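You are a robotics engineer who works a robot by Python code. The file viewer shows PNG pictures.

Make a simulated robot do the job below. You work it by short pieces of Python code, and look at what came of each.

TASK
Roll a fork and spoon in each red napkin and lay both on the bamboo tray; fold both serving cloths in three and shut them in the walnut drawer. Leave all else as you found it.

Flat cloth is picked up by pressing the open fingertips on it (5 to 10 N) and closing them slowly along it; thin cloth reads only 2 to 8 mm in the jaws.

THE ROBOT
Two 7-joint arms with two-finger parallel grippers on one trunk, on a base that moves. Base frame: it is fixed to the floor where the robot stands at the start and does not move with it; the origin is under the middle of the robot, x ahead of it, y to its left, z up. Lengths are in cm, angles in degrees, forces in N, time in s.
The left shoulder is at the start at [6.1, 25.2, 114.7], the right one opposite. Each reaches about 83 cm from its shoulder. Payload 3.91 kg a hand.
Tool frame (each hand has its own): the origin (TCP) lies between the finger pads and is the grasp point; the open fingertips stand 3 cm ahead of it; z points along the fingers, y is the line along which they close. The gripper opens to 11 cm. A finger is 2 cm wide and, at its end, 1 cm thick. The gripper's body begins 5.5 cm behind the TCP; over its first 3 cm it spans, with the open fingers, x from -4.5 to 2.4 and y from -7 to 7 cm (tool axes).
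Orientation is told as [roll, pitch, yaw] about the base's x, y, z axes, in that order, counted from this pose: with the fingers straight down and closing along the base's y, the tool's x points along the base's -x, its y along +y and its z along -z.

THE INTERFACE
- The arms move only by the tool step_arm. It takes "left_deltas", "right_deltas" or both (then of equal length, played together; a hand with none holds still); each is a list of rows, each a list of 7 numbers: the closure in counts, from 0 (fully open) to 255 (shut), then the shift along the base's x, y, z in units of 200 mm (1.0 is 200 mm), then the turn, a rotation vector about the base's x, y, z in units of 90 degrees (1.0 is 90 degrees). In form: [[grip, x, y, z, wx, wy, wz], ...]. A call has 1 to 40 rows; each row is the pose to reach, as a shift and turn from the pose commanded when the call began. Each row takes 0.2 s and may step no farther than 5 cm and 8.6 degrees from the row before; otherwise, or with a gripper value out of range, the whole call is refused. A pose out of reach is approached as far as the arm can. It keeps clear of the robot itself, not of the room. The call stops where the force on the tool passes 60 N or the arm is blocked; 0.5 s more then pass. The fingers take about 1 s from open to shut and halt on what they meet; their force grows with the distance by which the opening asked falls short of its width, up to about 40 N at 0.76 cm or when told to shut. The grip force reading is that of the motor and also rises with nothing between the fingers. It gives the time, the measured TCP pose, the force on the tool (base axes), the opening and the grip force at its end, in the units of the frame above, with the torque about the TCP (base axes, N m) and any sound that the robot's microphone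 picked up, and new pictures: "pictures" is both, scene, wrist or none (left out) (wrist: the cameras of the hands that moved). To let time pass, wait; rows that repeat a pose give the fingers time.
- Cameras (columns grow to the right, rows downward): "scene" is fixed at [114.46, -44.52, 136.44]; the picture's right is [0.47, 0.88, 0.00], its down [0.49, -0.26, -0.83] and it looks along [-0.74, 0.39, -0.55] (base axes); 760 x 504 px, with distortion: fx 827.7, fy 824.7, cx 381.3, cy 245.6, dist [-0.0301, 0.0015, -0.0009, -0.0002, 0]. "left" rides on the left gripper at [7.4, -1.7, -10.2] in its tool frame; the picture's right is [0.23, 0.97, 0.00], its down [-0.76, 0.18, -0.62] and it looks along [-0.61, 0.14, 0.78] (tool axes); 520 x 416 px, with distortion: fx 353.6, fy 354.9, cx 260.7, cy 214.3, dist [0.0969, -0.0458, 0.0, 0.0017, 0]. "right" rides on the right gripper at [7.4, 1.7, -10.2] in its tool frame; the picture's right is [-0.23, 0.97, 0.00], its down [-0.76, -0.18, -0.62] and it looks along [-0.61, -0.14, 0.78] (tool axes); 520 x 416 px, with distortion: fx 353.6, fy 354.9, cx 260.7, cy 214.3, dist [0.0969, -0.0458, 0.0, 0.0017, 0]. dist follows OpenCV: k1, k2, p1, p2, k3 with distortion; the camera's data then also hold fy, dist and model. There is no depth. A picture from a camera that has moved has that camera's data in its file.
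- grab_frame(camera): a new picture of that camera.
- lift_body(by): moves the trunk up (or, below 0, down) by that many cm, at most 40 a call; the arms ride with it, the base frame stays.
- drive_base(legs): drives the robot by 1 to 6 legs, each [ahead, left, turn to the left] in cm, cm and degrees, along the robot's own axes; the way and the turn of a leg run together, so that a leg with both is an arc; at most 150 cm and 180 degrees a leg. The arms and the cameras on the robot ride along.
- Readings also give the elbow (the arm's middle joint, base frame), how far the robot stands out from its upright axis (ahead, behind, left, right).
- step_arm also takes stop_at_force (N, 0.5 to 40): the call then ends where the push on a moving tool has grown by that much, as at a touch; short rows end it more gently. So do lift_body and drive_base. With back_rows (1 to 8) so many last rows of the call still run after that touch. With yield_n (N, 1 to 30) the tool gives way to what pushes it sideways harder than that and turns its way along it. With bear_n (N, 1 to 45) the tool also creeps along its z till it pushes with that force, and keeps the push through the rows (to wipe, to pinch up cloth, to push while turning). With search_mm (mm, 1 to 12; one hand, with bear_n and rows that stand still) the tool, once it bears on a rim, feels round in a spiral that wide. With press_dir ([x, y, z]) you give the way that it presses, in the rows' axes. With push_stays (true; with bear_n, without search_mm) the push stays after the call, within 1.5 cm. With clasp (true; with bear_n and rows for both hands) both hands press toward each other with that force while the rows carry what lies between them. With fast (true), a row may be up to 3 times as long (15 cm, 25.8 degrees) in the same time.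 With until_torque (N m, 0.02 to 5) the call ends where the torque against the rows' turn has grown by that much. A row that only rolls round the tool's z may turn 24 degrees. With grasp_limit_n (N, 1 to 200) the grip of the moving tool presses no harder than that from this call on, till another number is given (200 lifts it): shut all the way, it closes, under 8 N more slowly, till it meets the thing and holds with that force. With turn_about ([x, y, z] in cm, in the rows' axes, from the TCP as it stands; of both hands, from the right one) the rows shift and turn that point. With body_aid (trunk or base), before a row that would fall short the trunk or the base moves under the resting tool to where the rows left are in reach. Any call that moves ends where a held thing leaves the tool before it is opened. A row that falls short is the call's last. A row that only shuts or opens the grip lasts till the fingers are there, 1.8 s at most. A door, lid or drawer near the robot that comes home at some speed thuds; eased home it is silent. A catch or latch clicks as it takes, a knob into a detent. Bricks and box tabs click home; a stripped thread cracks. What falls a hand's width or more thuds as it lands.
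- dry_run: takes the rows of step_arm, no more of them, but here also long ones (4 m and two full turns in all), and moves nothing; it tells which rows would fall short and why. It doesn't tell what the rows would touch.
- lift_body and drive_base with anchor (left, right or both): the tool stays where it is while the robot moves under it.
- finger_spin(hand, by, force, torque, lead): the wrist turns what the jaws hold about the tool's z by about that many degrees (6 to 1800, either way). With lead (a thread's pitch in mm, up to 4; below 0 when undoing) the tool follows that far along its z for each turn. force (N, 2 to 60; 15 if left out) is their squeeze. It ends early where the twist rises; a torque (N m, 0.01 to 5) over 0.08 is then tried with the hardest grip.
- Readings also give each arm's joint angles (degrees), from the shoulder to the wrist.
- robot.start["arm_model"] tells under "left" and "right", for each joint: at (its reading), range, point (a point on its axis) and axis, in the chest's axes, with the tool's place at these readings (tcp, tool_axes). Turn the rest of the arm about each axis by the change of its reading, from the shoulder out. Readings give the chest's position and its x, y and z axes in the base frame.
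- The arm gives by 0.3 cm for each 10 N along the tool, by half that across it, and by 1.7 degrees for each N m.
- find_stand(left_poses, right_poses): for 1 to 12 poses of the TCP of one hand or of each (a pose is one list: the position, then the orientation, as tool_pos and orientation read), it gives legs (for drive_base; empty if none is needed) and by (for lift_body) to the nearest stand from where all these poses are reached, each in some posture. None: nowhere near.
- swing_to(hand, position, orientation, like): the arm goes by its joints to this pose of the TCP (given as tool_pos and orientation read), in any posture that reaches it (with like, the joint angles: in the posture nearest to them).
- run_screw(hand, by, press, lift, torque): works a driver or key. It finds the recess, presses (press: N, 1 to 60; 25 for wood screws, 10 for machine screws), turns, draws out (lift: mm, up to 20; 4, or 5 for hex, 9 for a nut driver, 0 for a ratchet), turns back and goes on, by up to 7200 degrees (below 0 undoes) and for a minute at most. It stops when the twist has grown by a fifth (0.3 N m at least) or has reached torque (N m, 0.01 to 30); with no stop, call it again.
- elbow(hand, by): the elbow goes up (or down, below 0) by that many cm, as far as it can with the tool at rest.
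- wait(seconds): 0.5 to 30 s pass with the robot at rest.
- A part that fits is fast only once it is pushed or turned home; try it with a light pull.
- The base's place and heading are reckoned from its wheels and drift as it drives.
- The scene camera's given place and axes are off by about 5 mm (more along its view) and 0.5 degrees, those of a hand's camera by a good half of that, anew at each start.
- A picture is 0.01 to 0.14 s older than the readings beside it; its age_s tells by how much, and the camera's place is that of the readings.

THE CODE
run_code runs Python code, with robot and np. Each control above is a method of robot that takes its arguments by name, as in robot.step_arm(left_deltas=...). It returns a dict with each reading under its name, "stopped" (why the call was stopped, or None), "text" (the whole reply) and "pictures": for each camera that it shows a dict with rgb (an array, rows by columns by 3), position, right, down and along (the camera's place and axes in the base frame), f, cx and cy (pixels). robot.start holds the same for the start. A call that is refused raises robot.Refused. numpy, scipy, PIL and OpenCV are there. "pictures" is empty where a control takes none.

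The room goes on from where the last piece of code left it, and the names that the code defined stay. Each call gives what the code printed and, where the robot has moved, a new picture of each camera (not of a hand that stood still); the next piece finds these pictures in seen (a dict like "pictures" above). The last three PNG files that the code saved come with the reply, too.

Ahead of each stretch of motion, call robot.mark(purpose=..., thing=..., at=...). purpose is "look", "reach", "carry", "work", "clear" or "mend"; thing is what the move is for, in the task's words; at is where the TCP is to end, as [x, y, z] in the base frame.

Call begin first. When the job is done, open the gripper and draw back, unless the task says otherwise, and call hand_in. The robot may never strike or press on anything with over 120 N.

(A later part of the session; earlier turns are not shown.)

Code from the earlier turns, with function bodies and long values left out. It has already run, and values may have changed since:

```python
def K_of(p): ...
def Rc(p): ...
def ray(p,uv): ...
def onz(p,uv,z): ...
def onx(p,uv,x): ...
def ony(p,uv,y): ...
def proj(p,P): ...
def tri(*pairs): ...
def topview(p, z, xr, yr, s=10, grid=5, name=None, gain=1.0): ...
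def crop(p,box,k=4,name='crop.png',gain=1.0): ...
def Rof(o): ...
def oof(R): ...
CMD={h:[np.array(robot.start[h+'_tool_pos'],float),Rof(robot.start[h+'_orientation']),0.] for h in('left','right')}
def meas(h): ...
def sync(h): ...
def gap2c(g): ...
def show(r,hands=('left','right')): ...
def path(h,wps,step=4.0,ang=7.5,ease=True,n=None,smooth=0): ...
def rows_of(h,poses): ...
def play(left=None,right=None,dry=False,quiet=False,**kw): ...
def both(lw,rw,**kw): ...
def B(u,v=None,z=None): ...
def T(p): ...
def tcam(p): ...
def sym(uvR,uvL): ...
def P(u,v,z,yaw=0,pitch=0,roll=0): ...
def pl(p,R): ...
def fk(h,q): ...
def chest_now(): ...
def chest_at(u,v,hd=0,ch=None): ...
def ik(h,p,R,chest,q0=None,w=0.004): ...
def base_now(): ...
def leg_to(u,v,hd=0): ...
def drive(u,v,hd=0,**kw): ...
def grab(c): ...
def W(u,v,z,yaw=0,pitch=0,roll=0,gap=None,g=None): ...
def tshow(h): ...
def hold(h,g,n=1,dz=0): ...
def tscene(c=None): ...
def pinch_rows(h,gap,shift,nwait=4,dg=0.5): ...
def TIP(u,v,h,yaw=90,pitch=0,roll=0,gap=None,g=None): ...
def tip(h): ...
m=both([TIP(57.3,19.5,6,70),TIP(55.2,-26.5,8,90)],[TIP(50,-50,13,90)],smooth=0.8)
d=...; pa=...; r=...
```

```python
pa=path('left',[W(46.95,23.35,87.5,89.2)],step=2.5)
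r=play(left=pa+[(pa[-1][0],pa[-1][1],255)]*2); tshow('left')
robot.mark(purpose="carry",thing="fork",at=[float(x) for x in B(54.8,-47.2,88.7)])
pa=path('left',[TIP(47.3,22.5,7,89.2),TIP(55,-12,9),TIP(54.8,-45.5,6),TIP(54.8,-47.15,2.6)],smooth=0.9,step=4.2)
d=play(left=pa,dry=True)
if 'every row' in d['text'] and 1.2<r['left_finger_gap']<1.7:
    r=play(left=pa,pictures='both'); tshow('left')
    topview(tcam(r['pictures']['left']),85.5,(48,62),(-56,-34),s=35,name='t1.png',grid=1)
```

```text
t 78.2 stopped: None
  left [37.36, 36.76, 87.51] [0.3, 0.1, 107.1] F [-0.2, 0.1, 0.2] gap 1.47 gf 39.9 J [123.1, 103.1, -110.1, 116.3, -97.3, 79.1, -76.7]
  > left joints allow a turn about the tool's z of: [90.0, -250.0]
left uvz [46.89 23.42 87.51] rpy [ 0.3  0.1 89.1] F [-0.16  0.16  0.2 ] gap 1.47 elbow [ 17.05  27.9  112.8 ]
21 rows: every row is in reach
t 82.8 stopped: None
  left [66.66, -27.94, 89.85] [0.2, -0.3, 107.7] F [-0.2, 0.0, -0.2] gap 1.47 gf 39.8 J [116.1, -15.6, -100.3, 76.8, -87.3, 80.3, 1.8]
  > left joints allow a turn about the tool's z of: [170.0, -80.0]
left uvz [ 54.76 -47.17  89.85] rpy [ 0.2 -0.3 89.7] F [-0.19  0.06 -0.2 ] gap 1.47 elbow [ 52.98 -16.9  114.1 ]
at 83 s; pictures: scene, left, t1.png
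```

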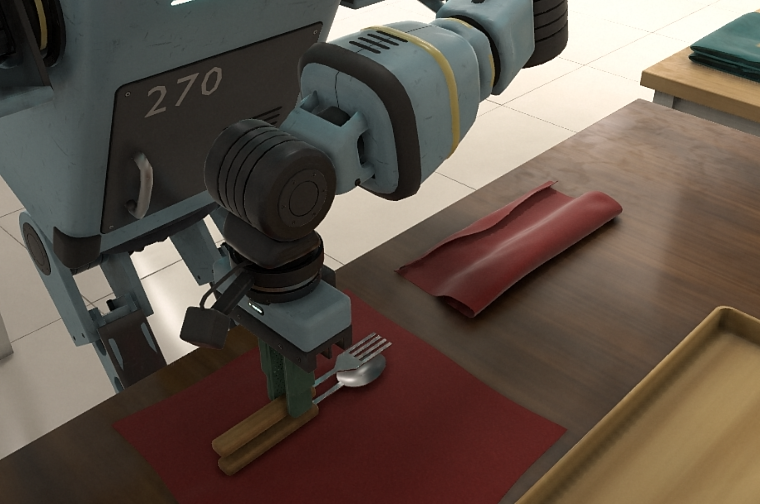

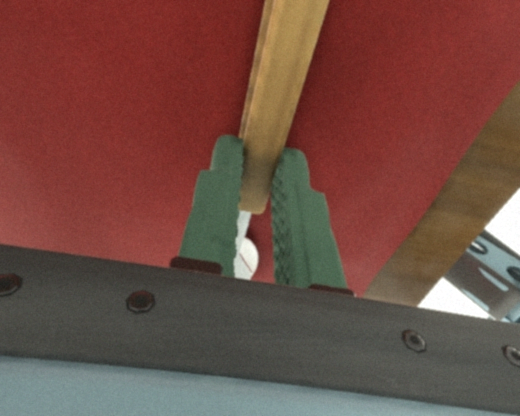

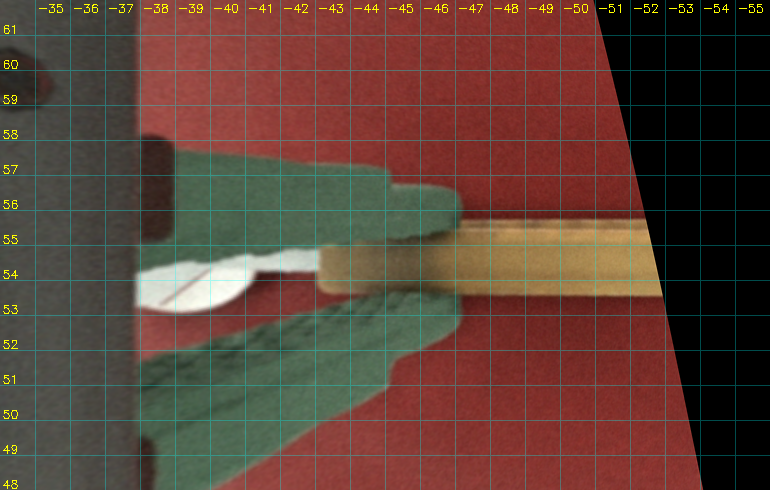

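```python
r=play(left=path('left',[W(54.92,-47.2,88.3,90.2)],step=0.3,ease=False),stop_at_force=2.5); tshow('left')
if r['stopped']:
    robot.mark(purpose="clear",thing="fork",at=[float(x) for x in B(54.9,-47.2,93)])
    r=play(left=hold('left',gap2c(3.0),1,dz=0.05),quiet=True)
    robot.mark(purpose="reach",thing="red napkin",at=[float(x) for x in B(46.6,-31.6,87.4)])
    n=11
    m=dict(left=path('left',[TIP(54.7,-46.8,6.2,gap=3.0),TIP(47,-31.7,5.5,gap=3.0)],smooth=0.7,n=n))
    m['right']=hold('right',CMD['right'][2],4)+path('right',[TIP(46.8,-57.2,5.5,gap=3.0)],n=n-4)
    d=play(**m,dry=True)
    if 'every row' in d['text']:
        r=play(**m,pictures='both'); tshow('left'); tshow('right')
        topview(tcam(r['pictures']['left']),84.4,(38,60),(-40,-18),s=30,name='t1.png',grid=1)
        topview(tcam(r['pictures']['right']),84.4,(38,60),(-66,-42),s=30,name='t2.png',grid=1)
```

```text
t 84.6 stopped: stopped in row 6 (left hand): the force on the tool changed by as much as was asked; the commanded pose now lies on the row's line, as far along as the tool got
  left [66.81, -27.9, 88.75] [0.2, -0.1, 108.2] F [-0.4, -0.1, 0.9] gap 1.47 gf 39.7 J [115.0, -15.7, -101.2, 76.2, -88.1, 79.3, 2.0]
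  > left joints allow a turn about the tool's z of: [170.0, -160.0]
  > stopped in row 6 (left hand): the force on the tool changed by as much as was asked; the commanded pose now lies on the row's line, as far along as the tool got
left uvz [ 54.92 -47.18  88.75] rpy [ 0.2 -0.1 90.2] F [-0.41  0.03  0.9 ] gap 1.47 elbow [ 52.94 -17.02 113.4 ]
11 rows: right hand would fall short: row 11 (row 11: joint 4 at its end (1 is at the shoulder); short by 1.0 cm and 0.0 degrees; the last pose is in reach with the trunk moved by 5.0 cm; with body_aid the robot looks for a place from which the rows are in reach)
at 85 s; pictures: scene, left
```

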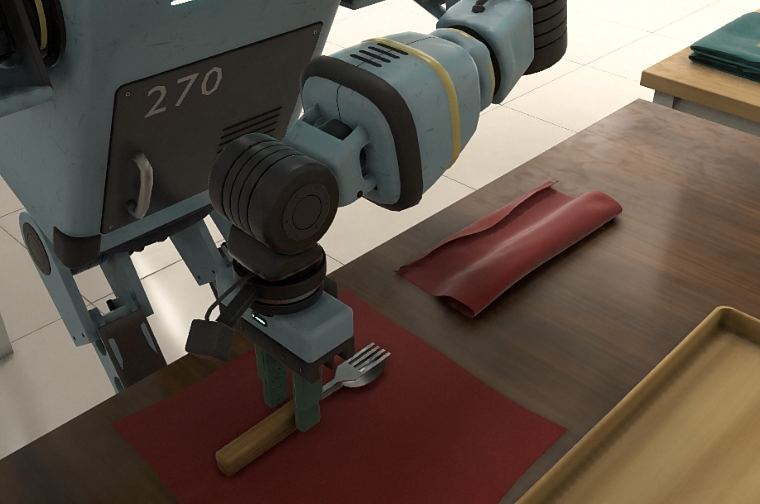

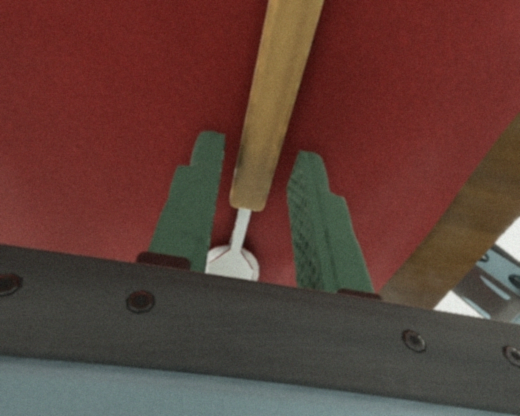

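```python
robot.mark(purpose="clear",thing="fork",at=[float(x) for x in B(54.9,-47.2,94.7)])
r=robot.lift_body(by=6); show(r); sync('left'); sync('right'); tshow('left'); tshow('right'); print(r['chest position'],r['chest axes'],T(r['chest position']),r['trunk travel left (down, up)'])
robot.mark(purpose="reach",thing="red napkin",at=[float(x) for x in B(46.6,-31.6,87.4)])
n=9
m=dict(left=path('left',[TIP(47,-31.7,5.5,gap=3.0)],n=n),right=path('right',[TIP(46.8,-57.2,5.5,gap=3.0)],n=n))
d=play(**m,dry=True)
if 'every row' in d['text']:
    r=play(**m,pictures='both'); tshow('left'); tshow('right')
    topview(tcam(r['pictures']['left']),84.4,(38,60),(-40,-18),s=30,name='t1.png',grid=1)
    topview(tcam(r['pictures']['right']),84.4,(38,60),(-66,-42),s=30,name='t2.png',grid=1)
```

```text
t 86.5 stopped: None
  left [66.87, -27.94, 94.65] [0.3, -0.2, 108.2] F [-0.5, 0.3, 0.6] gap 2.98 gf 0.0 J [104.2, -16.0, -100.0, 70.9, -90.0, 80.6, -2.6]
  right [69.27, -51.41, 106.21] [-0.2, 0.4, 107.7] F [-0.5, 0.1, 0.3] gap 3.94 gf 0.1 J [79.5, 84.0, -52.4, 127.1, 93.0, -99.4, -47.3]
left uvz [ 54.96 -47.24  94.65] rpy [ 0.3 -0.2 90.2] F [-0.38  0.44  0.6 ] gap 2.98 elbow [ 50.47 -17.12 118.79]
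right uvz [ 49.99 -70.3  106.21] rpy [-0.2  0.4 89.7] F [-0.44  0.25  0.3 ] gap 3.94 elbow [ 25.52 -88.43 120.1 ]
[26.12, -23.49, 121.84] [[0.9059, 0.295, -0.304], [-0.3095, 0.9509, 0.0004], [0.2892, 0.0937, 0.9527]] [ 17.58 -30.41 121.84] [-46.8, 4.6]
9 rows: every row is in reach
t 88.9 stopped: None
  left [54.38, -15.61, 92.88] [0.1, -0.1, 107.7] F [-0.3, 0.1, 0.1] gap 2.98 gf 0.0 J [105.6, 9.9, -105.1, 115.4, -98.5, 76.9, 16.3]
  right [62.01, -39.95, 92.85] [0.2, -0.2, 108.0] F [0.1, 0.0, 0.0] gap 2.94 gf 0.0 J [65.9, 65.3, -64.6, 137.5, 69.4, -92.9, -22.1]
  > left joints allow a turn about the tool's z of: [190.0, -170.0]
  > right joints allow a turn about the tool's z of: [200.0, -150.0]
left uvz [ 46.89 -31.65  92.88] rpy [ 0.1 -0.1 89.7] F [-0.25  0.19  0.1 ] gap 2.98 elbow [ 52.65  -2.29 119.3 ]
right uvz [ 46.63 -57.16  92.85] rpy [ 0.2 -0.2 90. ] F [ 0.1  -0.03  0.  ] gap 2.94 elbow [ 32.55 -84.59 111.31]
at 89 s; pictures: scene, right, left, t1.png, t2.png
```

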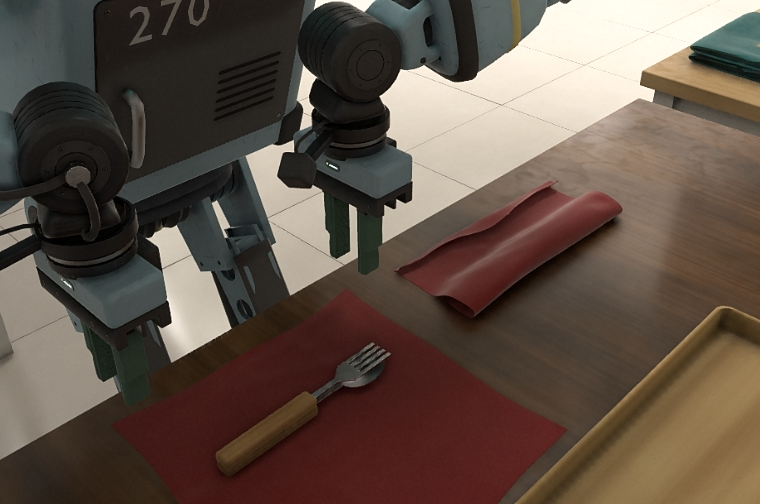

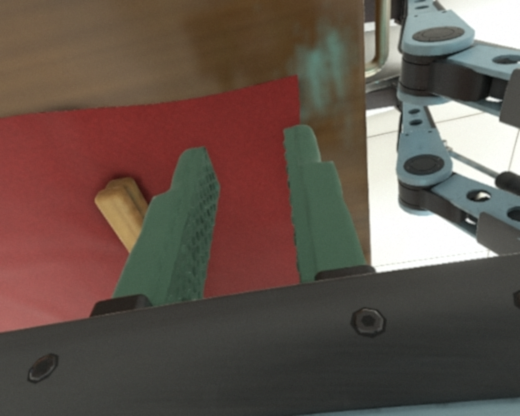

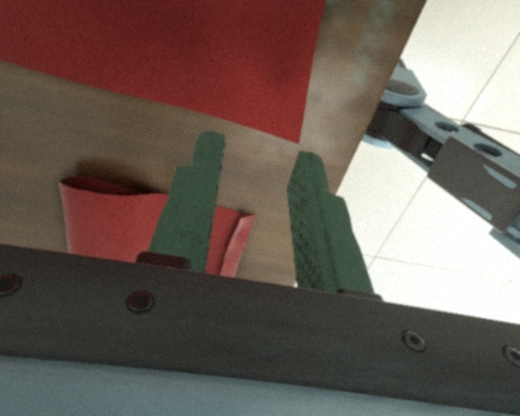

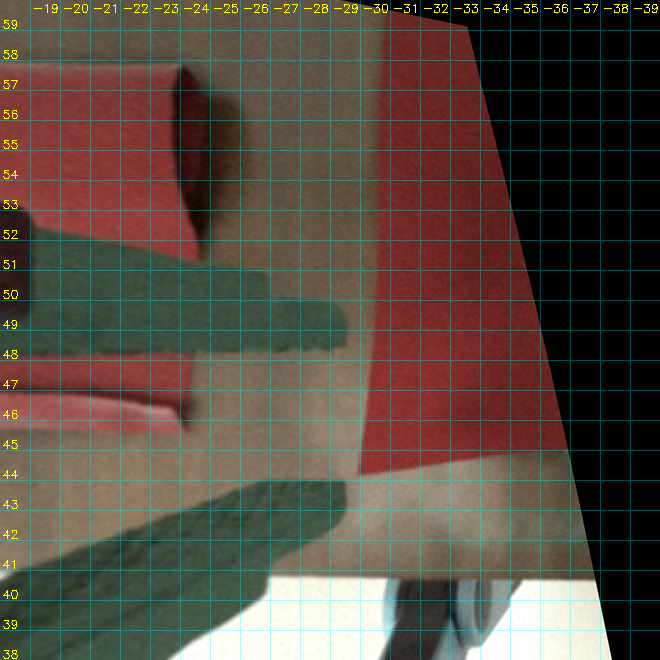

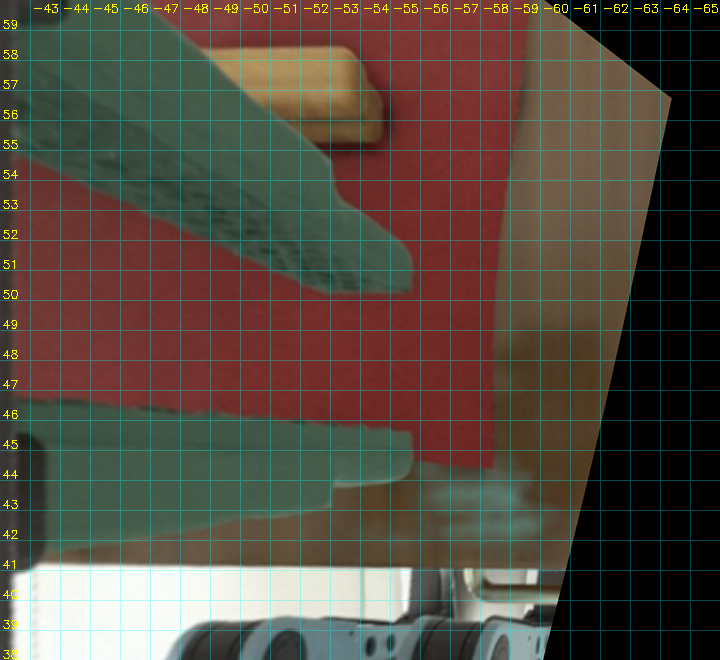

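```python
def camtool(h,c):
    p,R=meas(h); q=dict(c); q['position']=R.T@(np.array(c['position'])-p)
    for k in('right','down','along'): q[k]=R.T@np.array(c[k])
    return q
ctR=camtool('right',r['pictures']['right']); ctL=camtool('left',r['pictures']['left'])
print(onx(ctR,(243,137),1.0),onx(ctL,(263,143),1.0))
r=play(**both([W(46.55,-31.5,87.8,90,0,gap=3.0)],[W(46.55,-57.1,87.8,90,0,gap=3.0)],step=2.5),quiet=True)
robot.mark(purpose="work",thing="red napkin",at=[float(x) for x in TIP(57,-31.5,2.6,90,0,45)[0]])
r=play(left=pinch_rows('left',3.0,(1.3,0,0)),right=pinch_rows('right',3.0,(1.3,0,0)),bear_n=7,pictures='both'); tshow('left'); tshow('right')
m=both([TIP(48.2,-31.5,2.2,90,0,3),TIP(49.8,-31.5,4,90,0,12)],[TIP(48.2,-57.1,2.2,90,0,3),TIP(49.8,-57.0,4,90,0,12)],step=1.6,ang=5)
r=play(**m,pictures='both'); sync('left'); sync('right'); print(tip('left'),tip('right'))
```

```text
[ 1.   -0.49  3.3 ] [ 1.   -0.07  2.19]
t 92.9 stopped: None
  left [55.08, -15.2, 87.29] [0.0, 0.4, 107.7] F [-1.6, -0.9, 6.8] gap 0.18 gf 40.1 J [100.5, 9.4, -110.3, 110.4, -104.7, 72.3, 14.2]
  right [62.94, -39.51, 87.04] [0.1, 0.0, 108.2] F [-1.6, -0.1, 8.3] gap 0.19 gf 10.8 J [60.5, 62.3, -68.4, 130.7, 60.9, -87.5, -25.2]
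  > left joints allow a turn about the tool's z of: [190.0, -180.0]
  > right joints allow a turn about the tool's z of: [220.0, -150.0]
left uvz [ 47.69 -31.48  87.29] rpy [ 0.   0.4 89.7] F [-1.8  -0.36  6.8 ] gap 0.18 elbow [ 52.29  -2.48 116.08]
right uvz [ 47.65 -57.03  87.04] rpy [ 0.1  0.  90.2] F [-1.55  0.4   8.3 ] gap 0.19 elbow [ 32.4  -83.72 108.9 ]
t 94.5 stopped: None
  left [57.8, -14.29, 90.95] [12.1, -0.4, 107.9] F [-0.3, -0.7, -0.1] gap 0.18 gf 40.2 J [101.4, 10.9, -103.5, 100.6, -86.4, 77.2, -1.4]
  right [65.71, -38.63, 91.03] [12.3, -0.1, 107.8] F [-0.6, 0.4, 0.3] gap 0.19 gf 10.7 J [68.2, 56.6, -64.7, 120.4, 78.6, -99.0, -30.2]
  > left joints allow a turn about the tool's z of: [170.0, -170.0]
  > right joints allow a turn about the tool's z of: [200.0, -140.0]
[ 49.93 -31.43   3.72] [ 49.92 -57.04   3.8 ]
at 95 s; pictures: scene, right, left
```

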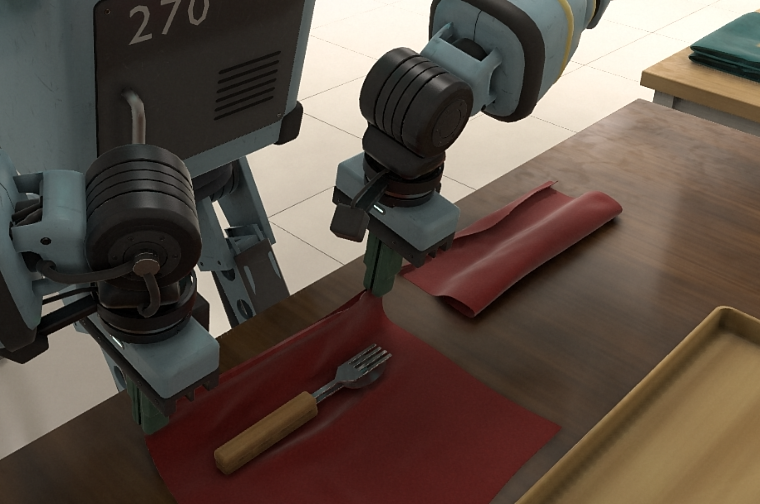

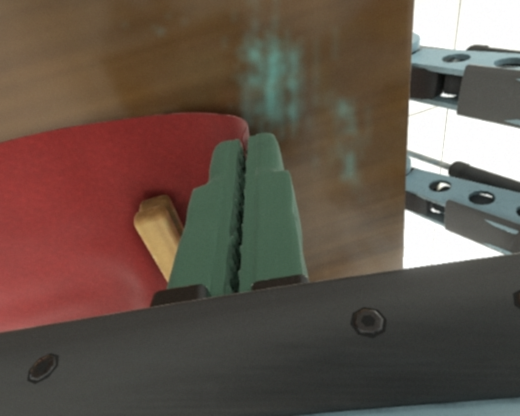

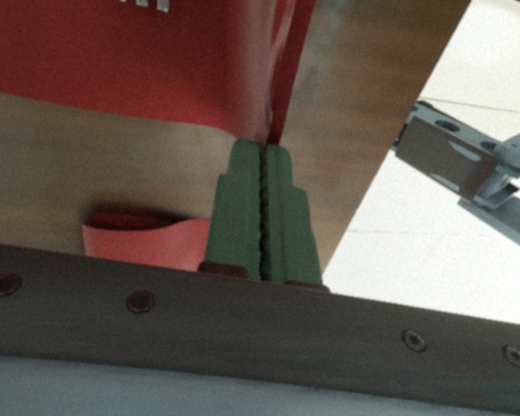

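```python
CAMOFF={'left':np.array([-0.25,0.05,0]),'right':np.array([0.25,0.45,0])}
def hcam(h,c=None):
    c=c or grab(h); q=dict(c); q['position']=np.array(c['position'])+meas(h)[1]@CAMOFF[h]; return tcam(q)
arc=[(52,4.7,25),(54.8,4.5,38),(57.3,2.7,50)]
m=both([TIP(u,-31.55,h,90,0,a) for u,h,a in arc],[TIP(u,-57.05,h,90,0,a) for u,h,a in arc],step=1.4,ang=5)
for h in m: m[h]=m[h]+[(m[h][-1][0],m[h][-1][1],gap2c(2.6))]
d=play(**m,dry=True)
if 'every row' in d['text']:
    r=play(**m,pictures='both'); print(tip('left'),tip('right'))
    crop(r['pictures']['right'],(100,30,400,260),k=3,name='c2.png',gain=1.5)
    crop(r['pictures']['left'],(100,0,400,230),k=3,name='c3.png',gain=2)
```

```text
11 rows: every row is in reach
t 97.2 stopped: None
  left [66.38, -11.58, 88.98] [49.8, -0.2, 108.3] F [-0.5, 0.0, -0.1] gap 2.58 gf 0.0 J [89.4, -13.6, -99.1, 22.7, -62.2, 111.7, -50.3]
  right [74.26, -35.94, 88.89] [49.9, 0.0, 107.8] F [-1.2, -0.6, 0.2] gap 2.59 gf 0.1 J [91.2, 30.5, -97.8, 60.7, 111.3, -112.0, -57.5]
  > left joints allow a turn about the tool's z of: [120.0, -220.0]
  > right joints allow a turn about the tool's z of: [240.0, -110.0]
[ 57.26 -31.53   2.74] [ 57.22 -57.12   2.66]
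at 97 s; pictures: scene, right, left, c2.png, c3.png
```

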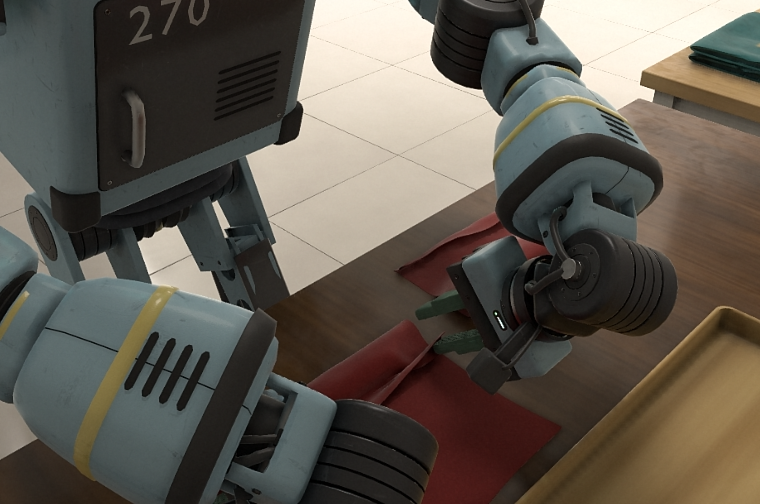

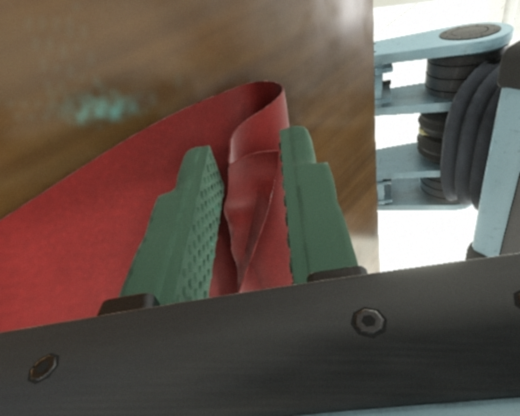

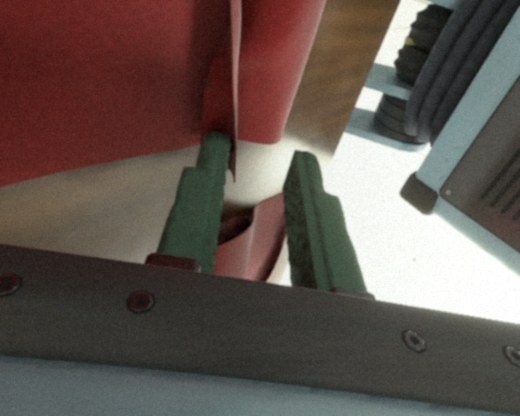

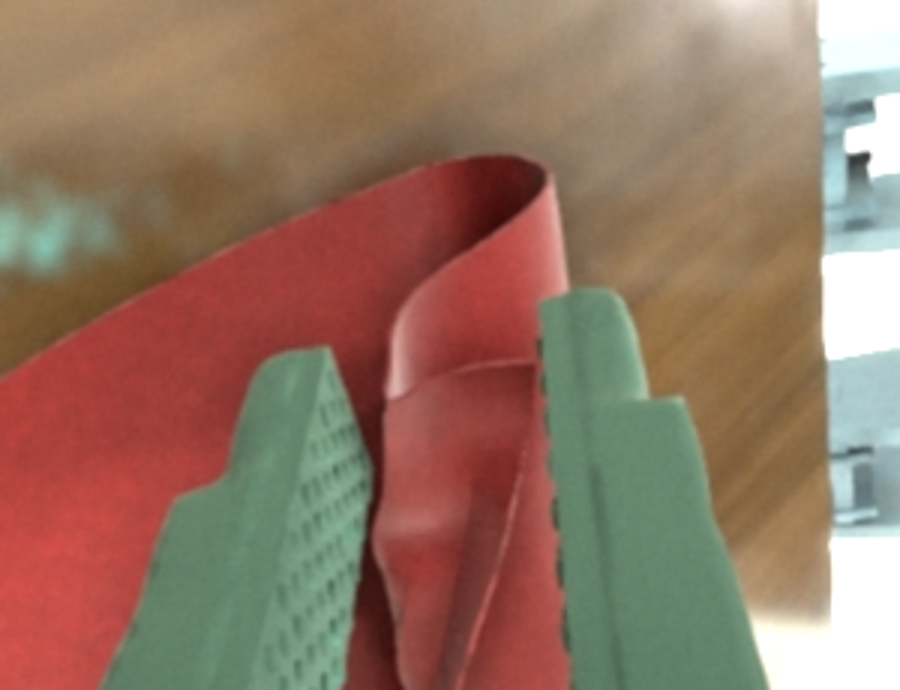

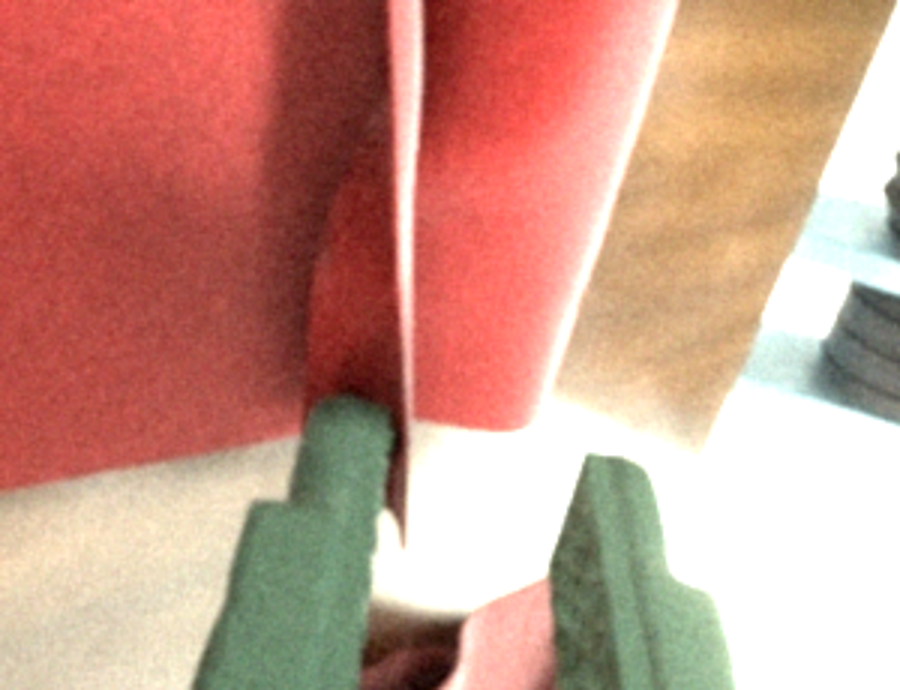

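```python
robot.mark(purpose="reach",thing="red napkin",at=[float(x) for x in B(70.2,-32.2,87.4)])
m=both([TIP(60.5,-31.5,3.6,90,0,36),TIP(65,-31.8,5.5,90,0,18,gap=3),TIP(69.5,-32.2,5.5,90,0,0,gap=3.0)],[TIP(60.5,-57.1,3.6,90,0,36),TIP(65,-57.4,5.5,90,0,18,gap=3),TIP(69.5,-57.8,5.5,90,0,0,gap=3.0)],step=2.2,ang=6)
d=play(**m,dry=True)
if 'every row' in d['text']:
    r=play(**m,pictures='both'); print(tip('left'),tip('right'))
    topview(hcam('left',r['pictures']['left']),84.4,(50,78),(-42,-20),s=30,name='t1.png',grid=1)
    topview(hcam('right',r['pictures']['right']),84.4,(50,78),(-66,-40),s=30,name='t2.png',grid=1)
```

```text
11 rows: every row is in reach
t 99.9 stopped: None
  left [76.03, -9.18, 92.82] [0.0, 0.1, 108.2] F [-0.4, 0.0, 0.1] gap 2.86 gf 0.0 J [104.7, 1.1, -104.2, 62.9, -85.9, 75.9, -28.2]
  right [83.9, -33.53, 92.71] [0.0, -0.2, 108.2] F [0.0, 0.1, 0.2] gap 2.9 gf 0.0 J [102.2, 43.3, -98.5, 85.7, 87.2, -77.4, -47.1]
  > left joints allow a turn about the tool's z of: [140.0, -200.0]
  > right joints allow a turn about the tool's z of: [220.0, -120.0]
[ 69.47 -32.23   5.52] [ 69.43 -57.8    5.41]
at 100 s; pictures: scene, right, left, t1.png, t2.png
```

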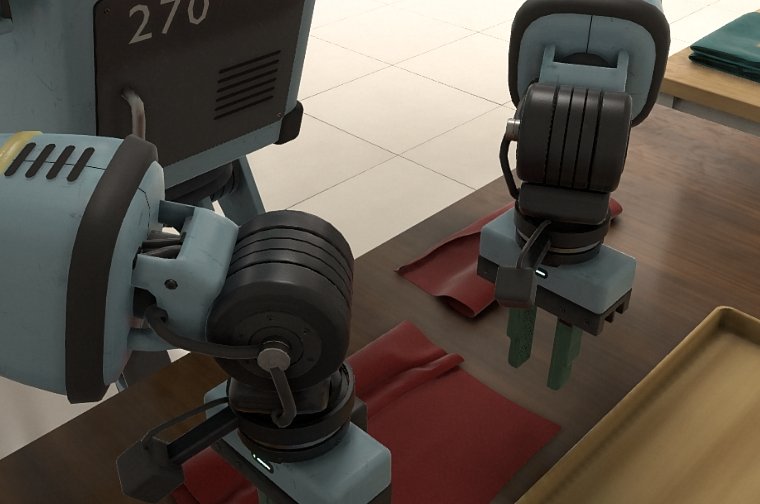

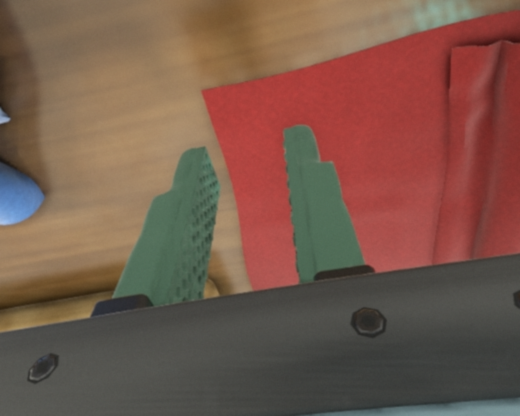

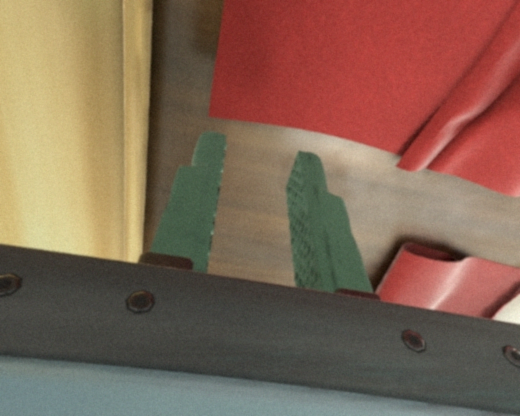

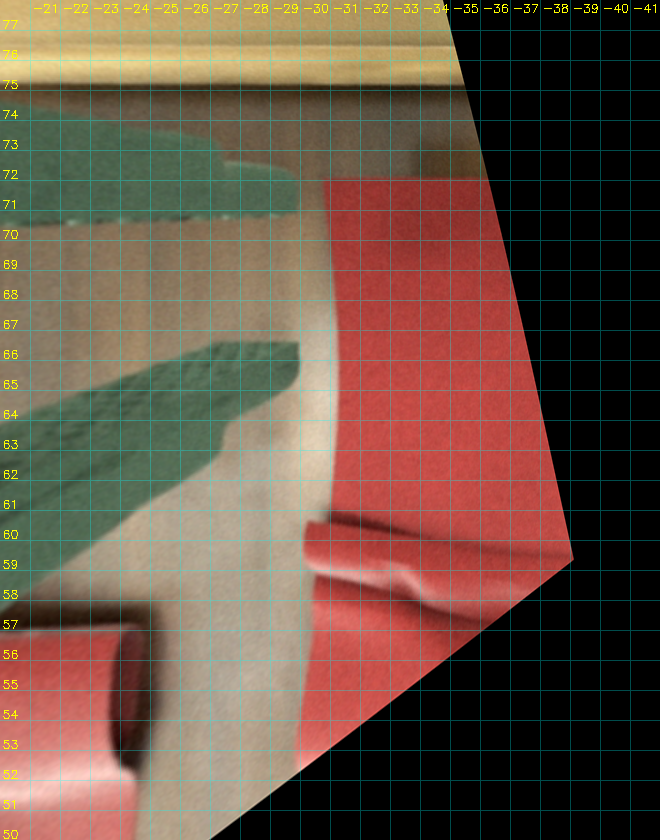

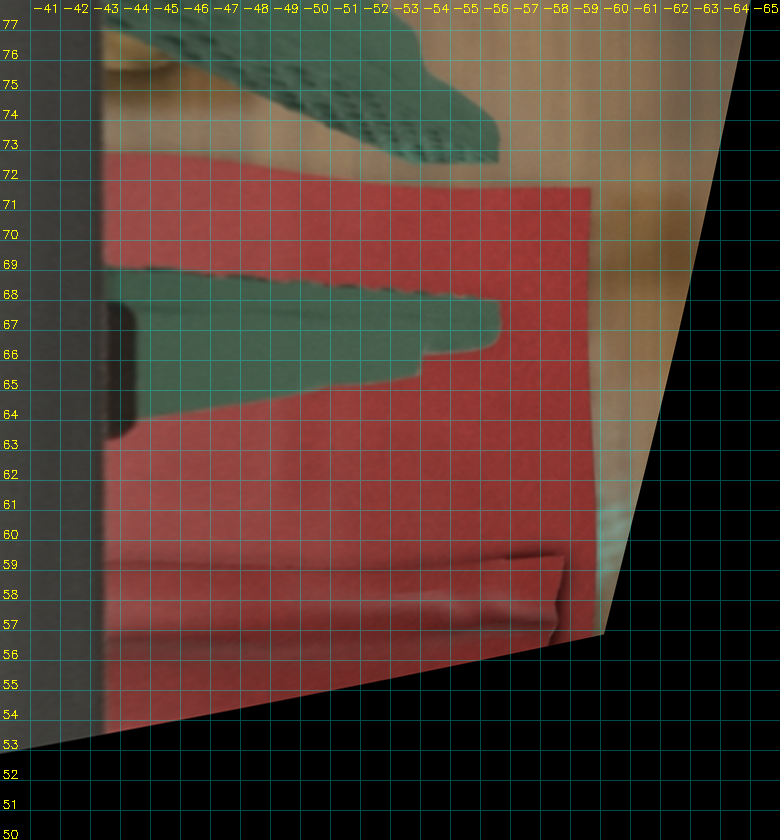

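```python
r=play(**both([W(69.85,-32.4,87.8,90,0,gap=3.0)],[W(69.55,-58.4,87.7,90,0,gap=3.0)],step=2.5),quiet=True)
robot.mark(purpose="work",thing="red napkin",at=[float(x) for x in B(47.5,-31.7,88.2)])
r=play(left=pinch_rows('left',3.0,(-1.3,0,0)),right=pinch_rows('right',3.0,(-1.3,0,0)),bear_n=7); tshow('left'); tshow('right')
m=both([TIP(68.3,-32.4,2),TIP(67.4,-32.4,4.3)],[TIP(68.2,-58.4,2),TIP(67.4,-58.3,4.3)],step=1.8)
r=play(**m,pictures='both'); sync('left'); sync('right'); print(tip('left'),tip('right'))
```

```text
t 103.9 stopped: None
  left [75.27, -9.65, 87.35] [-0.4, 0.3, 108.4] F [1.5, -0.4, 6.2] gap 0.16 gf 39.9 J [99.5, 0.0, -106.6, 61.0, -89.2, 71.3, -27.5]
  right [82.96, -34.39, 87.18] [-0.5, -0.1, 108.2] F [0.8, 0.0, 8.1] gap 0.14 gf 40.0 J [96.1, 43.5, -99.2, 85.2, 82.7, -72.1, -46.6]
  > left joints allow a turn about the tool's z of: [140.0, -200.0]
  > right joints allow a turn about the tool's z of: [220.0, -120.0]
left uvz [ 68.6  -32.44  87.35] rpy [-0.4  0.3 90.4] F [ 1.3  -0.84  6.2 ] gap 0.16 elbow [ 52.16  -8.02 115.91]
right uvz [ 68.27 -58.34  87.18] rpy [-0.5 -0.1 90.2] F [ 0.76 -0.25  8.1 ] gap 0.14 elbow [ 44.91 -76.33 115.77]
t 105.7 stopped: None
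  left [73.99, -9.92, 91.3] [0.2, -0.4, 107.9] F [-0.5, 0.2, 0.0] gap 0.16 gf 40.4 J [103.8, 2.5, -105.2, 68.4, -87.8, 74.9, -23.9]
  right [82.12, -34.78, 91.34] [0.3, 0.0, 107.7] F [0.3, -0.1, 0.1] gap 0.14 gf 40.0 J [99.5, 46.3, -97.2, 90.4, 84.5, -77.3, -44.6]
  > left joints allow a turn about the tool's z of: [140.0, -200.0]
  > right joints allow a turn about the tool's z of: [220.0, -120.0]
[ 67.29 -32.28   4.  ] [ 67.34 -58.45   4.04]
at 106 s; pictures: scene, right, left
```

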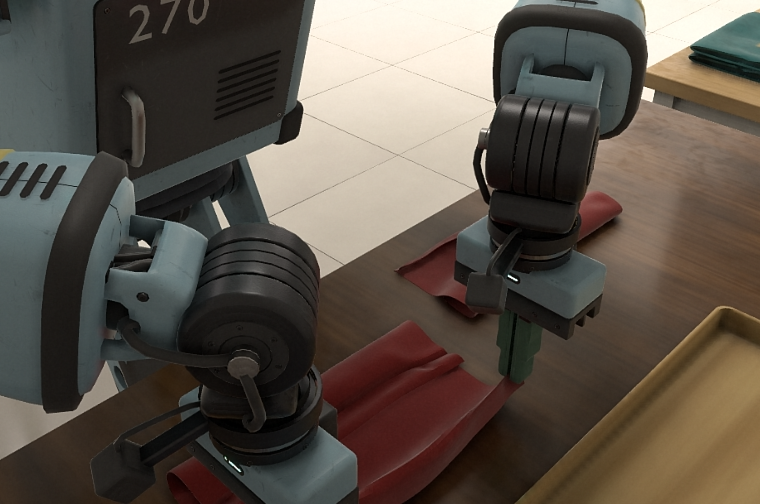

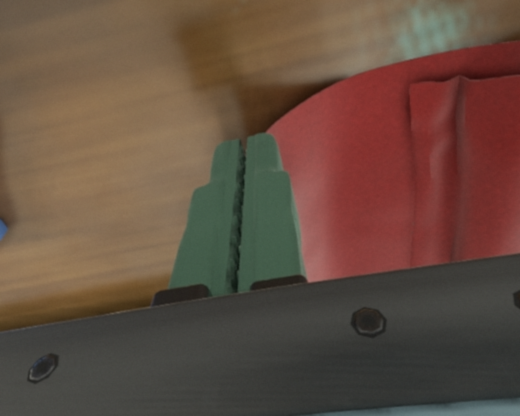

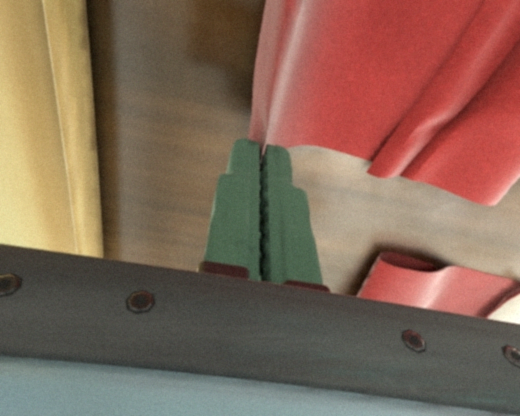

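```python
arc=[(64.7,7.9),(60.5,10.1),(55.7,10.5),(51.3,8.5),(48.5,5.2),(47.6,1.8)]
vl=[-32.3,-32.2,-32.0,-31.8,-31.6,-31.5]
m=both([TIP(u,v,h) for (u,h),v in zip(arc,vl)],[TIP(u,v-25.9,h) for (u,h),v in zip(arc,vl)],step=2.2,smooth=0.5)
d=play(**m,dry=True)
if 'every row' in d['text']:
    r=play(**m,pictures='both'); print(tip('left'),tip('right'))
    s=tscene(r['pictures']['scene']); topview(s,85.3,(40,66),(-62,-24),s=28,name='t1.png',grid=2,gain=1.8)
```

```text
15 rows: every row is in reach
t 109.3 stopped: None
  left [55.0, -15.27, 89.03] [0.0, 0.2, 108.1] F [-0.2, 0.0, 0.3] gap 0.16 gf 40.3 J [104.8, 8.7, -111.3, 112.1, -101.2, 70.8, 15.8]
  right [62.91, -39.83, 89.03] [0.1, 0.1, 108.2] F [-0.1, 0.0, 0.3] gap 0.14 gf 39.9 J [94.4, 64.7, -103.7, 132.8, 68.0, -75.6, -18.6]
  > left joints allow a turn about the tool's z of: [190.0, -160.0]
  > right joints allow a turn about the tool's z of: [190.0, -160.0]
[ 47.59 -31.53   1.73] [ 47.52 -57.33   1.73]
at 109 s; pictures: scene, right, left, t1.png
```

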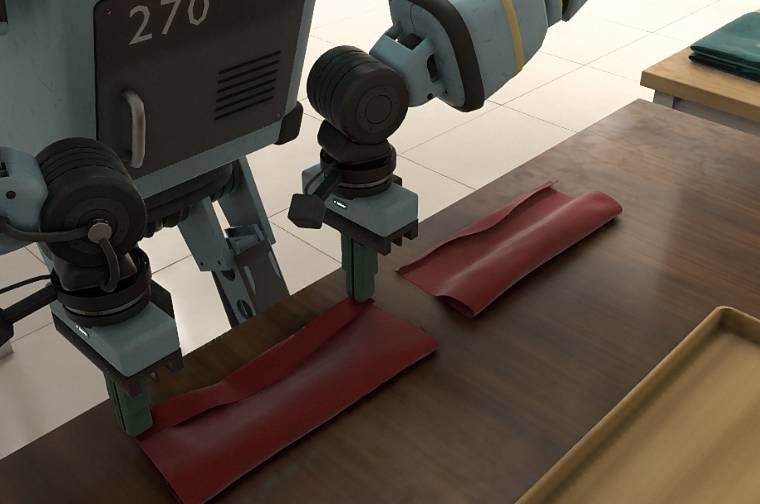

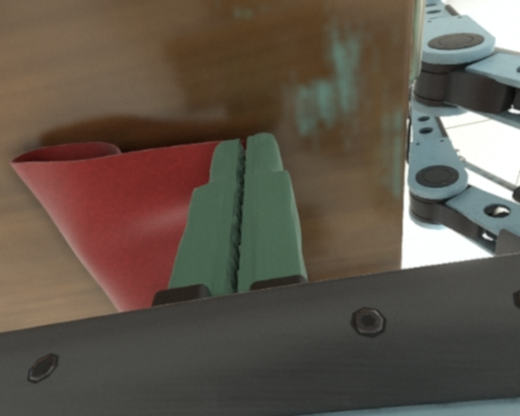

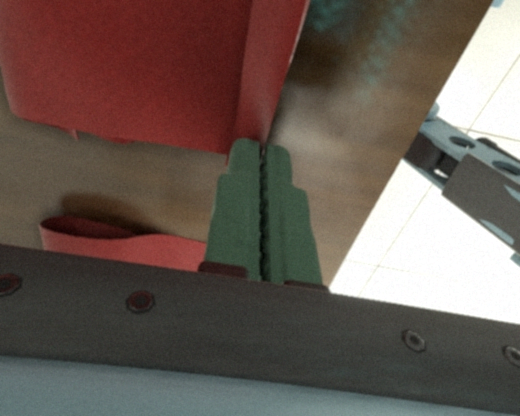

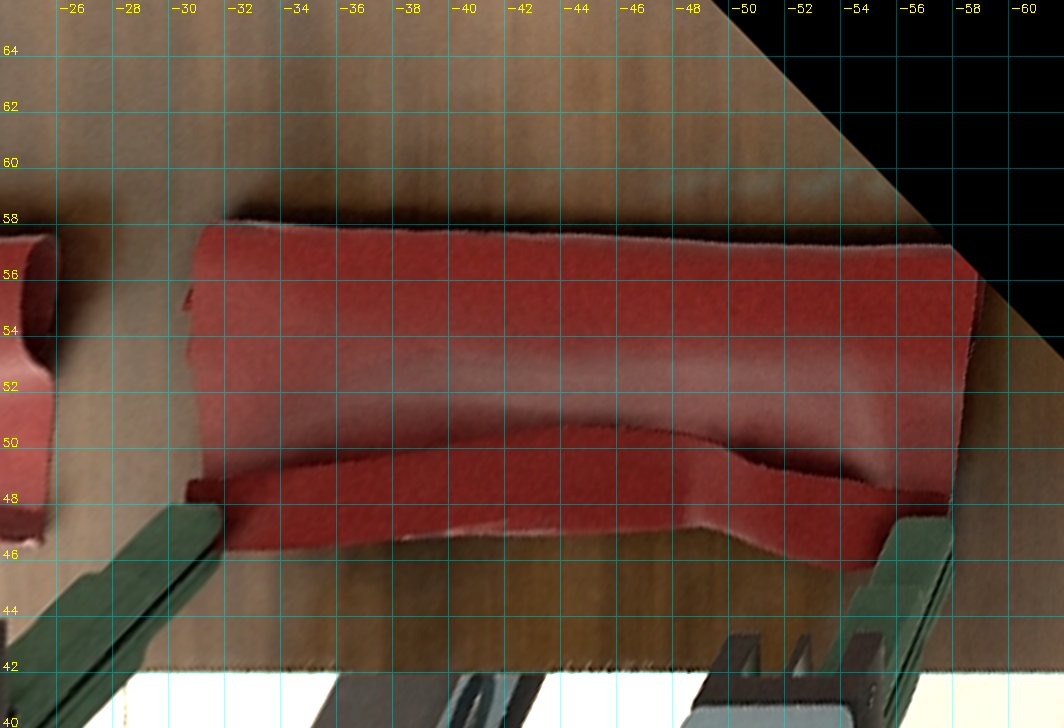

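```python
m=both([TIP(47.2,-31.5,0.9)],[TIP(47.3,-57.3,0.9)],step=1.0)
for h in m: m[h]=m[h]+[(m[h][-1][0],m[h][-1][1],gap2c(3.0))]
r=play(**m,quiet=True)
robot.mark(purpose="reach",thing="rolled red napkins",at=[float(x) for x in B(54.6,-8.6,87.55)])
m=both([TIP(47.2,-31.0,5.5,gap=3.5),TIP(54.5,-8.6,7,90,gap=7.5)],[TIP(47.3,-57.5,5.5,gap=3.5),TIP(54.6,-47.3,7,90,gap=7.5)],smooth=0.7)
d=play(**m,dry=True)
if 'every row' in d['text']:
    r=play(**m,pictures='both'); print(tip('left'),tip('right'))
    topview(hcam('left',r['pictures']['left']),85.3,(42,66),(-16,8),s=30,name='t1.png',grid=1)
    topview(hcam('right',r['pictures']['right']),85.3,(42,66),(-54,-26),s=30,name='t2.png',grid=1)
```

```text
10 rows: every row is in reach
t 113.2 stopped: None
  left [54.49, 8.63, 94.26] [0.0, 0.4, 107.9] F [-0.5, -0.1, -0.1] gap 7.57 gf 0.1 J [115.5, 49.3, -114.9, 122.3, -95.6, 71.0, -17.4]
  right [66.48, -28.0, 94.23] [0.0, 0.2, 108.1] F [-0.2, 0.0, 0.2] gap 7.54 gf 0.1 J [100.9, 43.4, -97.3, 120.5, 79.7, -82.4, -12.1]
  > left joints allow a turn about the tool's z of: [150.0, -190.0]
  > right joints allow a turn about the tool's z of: [190.0, -160.0]
[54.49 -8.65  6.96] [ 54.57 -47.18   6.93]
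at 113 s; pictures: scene, right, left, t1.png, t2.png
```

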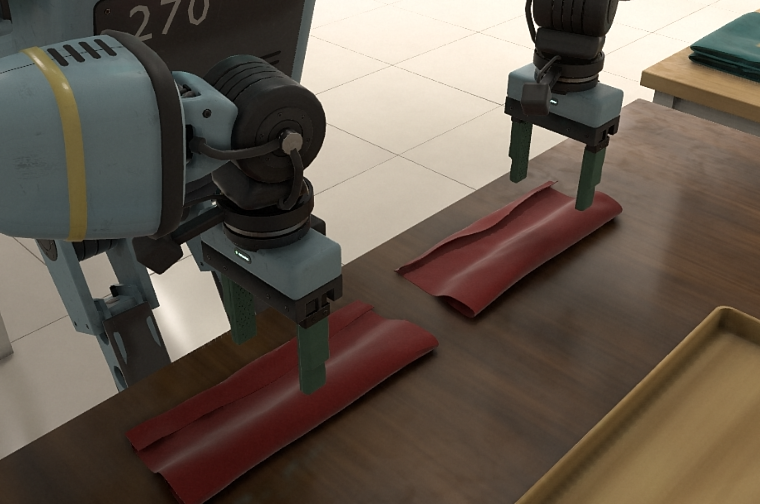

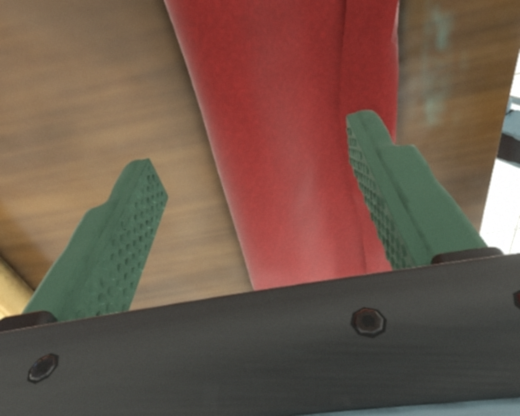

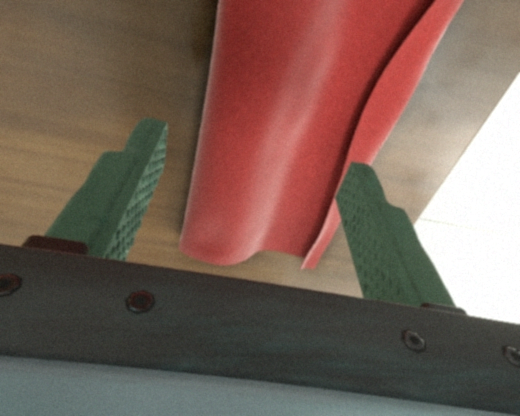

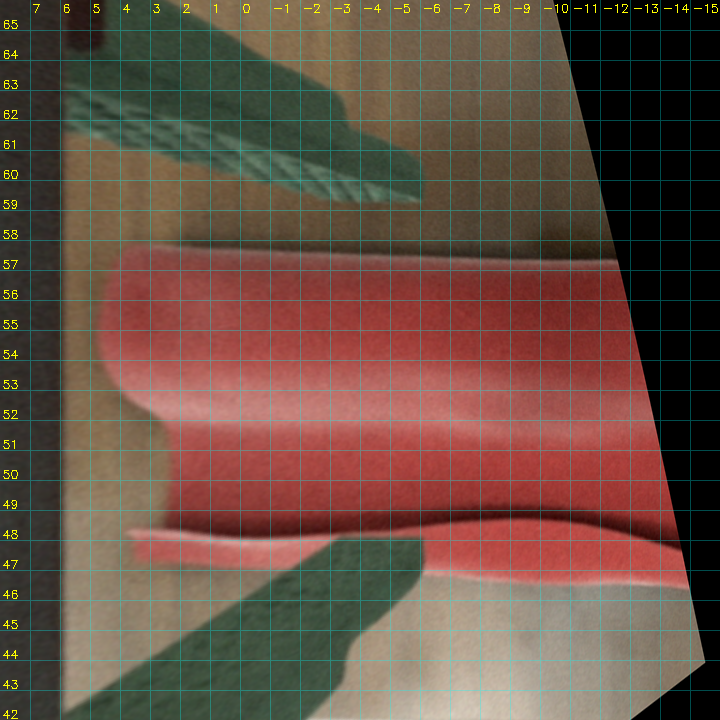

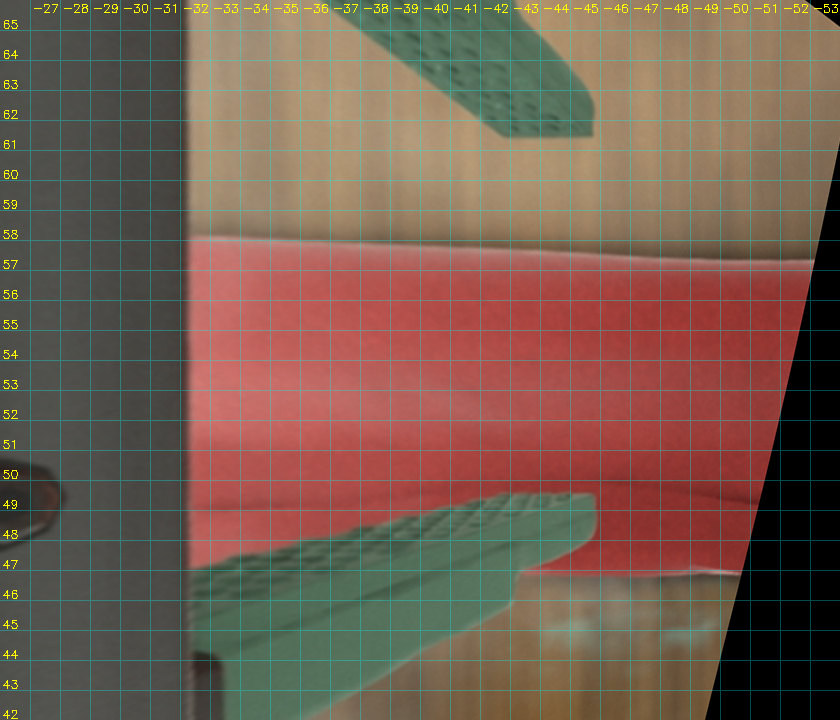

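```python
m=both([W(54.5,-8.4,87.7,90)],[W(54.6,-47.4,87.55,90)],step=2.2)
for h in m:
    p,R,_=m[h][-1]; m[h]=m[h]+[(p,R,gap2c(g)) for g in(6.3,5.1,4.0,3.0,2.2)]+[(p,R,255)]*2
r=play(**m,grasp_limit_n=20,pictures='both'); print(tip('left'),tip('right'))
```

```text
t 127.5 stopped: None
  left [54.47, 8.81, 87.69] [0.3, 0.2, 107.9] F [-0.8, 0.1, 0.0] gap 1.86 gf 18.6 J [108.8, 46.5, -119.1, 117.7, -102.8, 64.8, -16.4]
  right [66.53, -28.12, 87.51] [0.0, 0.2, 108.2] F [-0.1, -0.2, 0.1] gap 1.9 gf 19.0 J [94.6, 41.8, -101.8, 116.0, 71.8, -76.5, -12.7]
  > left joints allow a turn about the tool's z of: [160.0, -190.0]
  > right joints allow a turn about the tool's z of: [190.0, -160.0]
[54.51 -8.46  0.39] [ 54.58 -47.31   0.21]
at 128 s; pictures: scene, right, left
```

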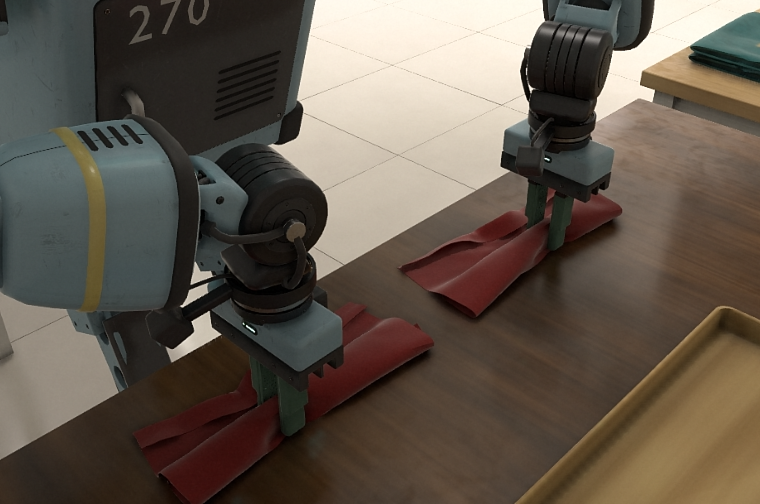

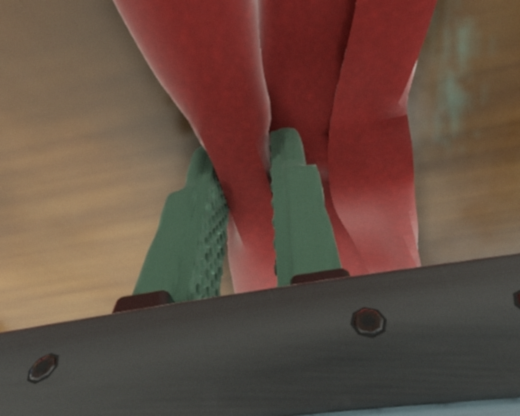

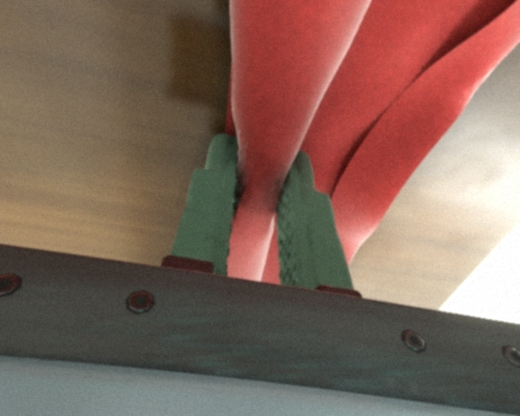

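```python
robot.mark(purpose="carry",thing="rolled red napkins",at=[float(x) for x in B(88.3,-29.7,88.4)])
m=both([TIP(54.5,-8.4,12.5)],[TIP(54.6,-47.4,12.5)],step=2.2)
r=play(**m,pictures='both'); print(tip('left'),tip('right'))
crop(r['pictures']['scene'],(80,60,680,440),k=2,name='c1.png',gain=1.7)
```

```text
t 131.0 stopped: None
  left [54.41, 8.81, 99.75] [0.3, 0.1, 107.8] F [-0.2, -0.1, -1.0] gap 1.84 gf 19.1 J [122.0, 50.8, -111.8, 124.0, -88.0, 76.2, -19.0]
  right [66.52, -28.19, 99.76] [0.0, 0.1, 108.2] F [-0.3, 0.0, -0.6] gap 1.9 gf 19.6 J [106.6, 44.4, -93.6, 122.3, 87.1, -86.8, -12.2]
  > left joints allow a turn about the tool's z of: [150.0, -190.0]
  > right joints allow a turn about the tool's z of: [180.0, -160.0]
[54.45 -8.44 12.45] [ 54.55 -47.37  12.46]
at 132 s; pictures: scene, right, left, c1.png
```

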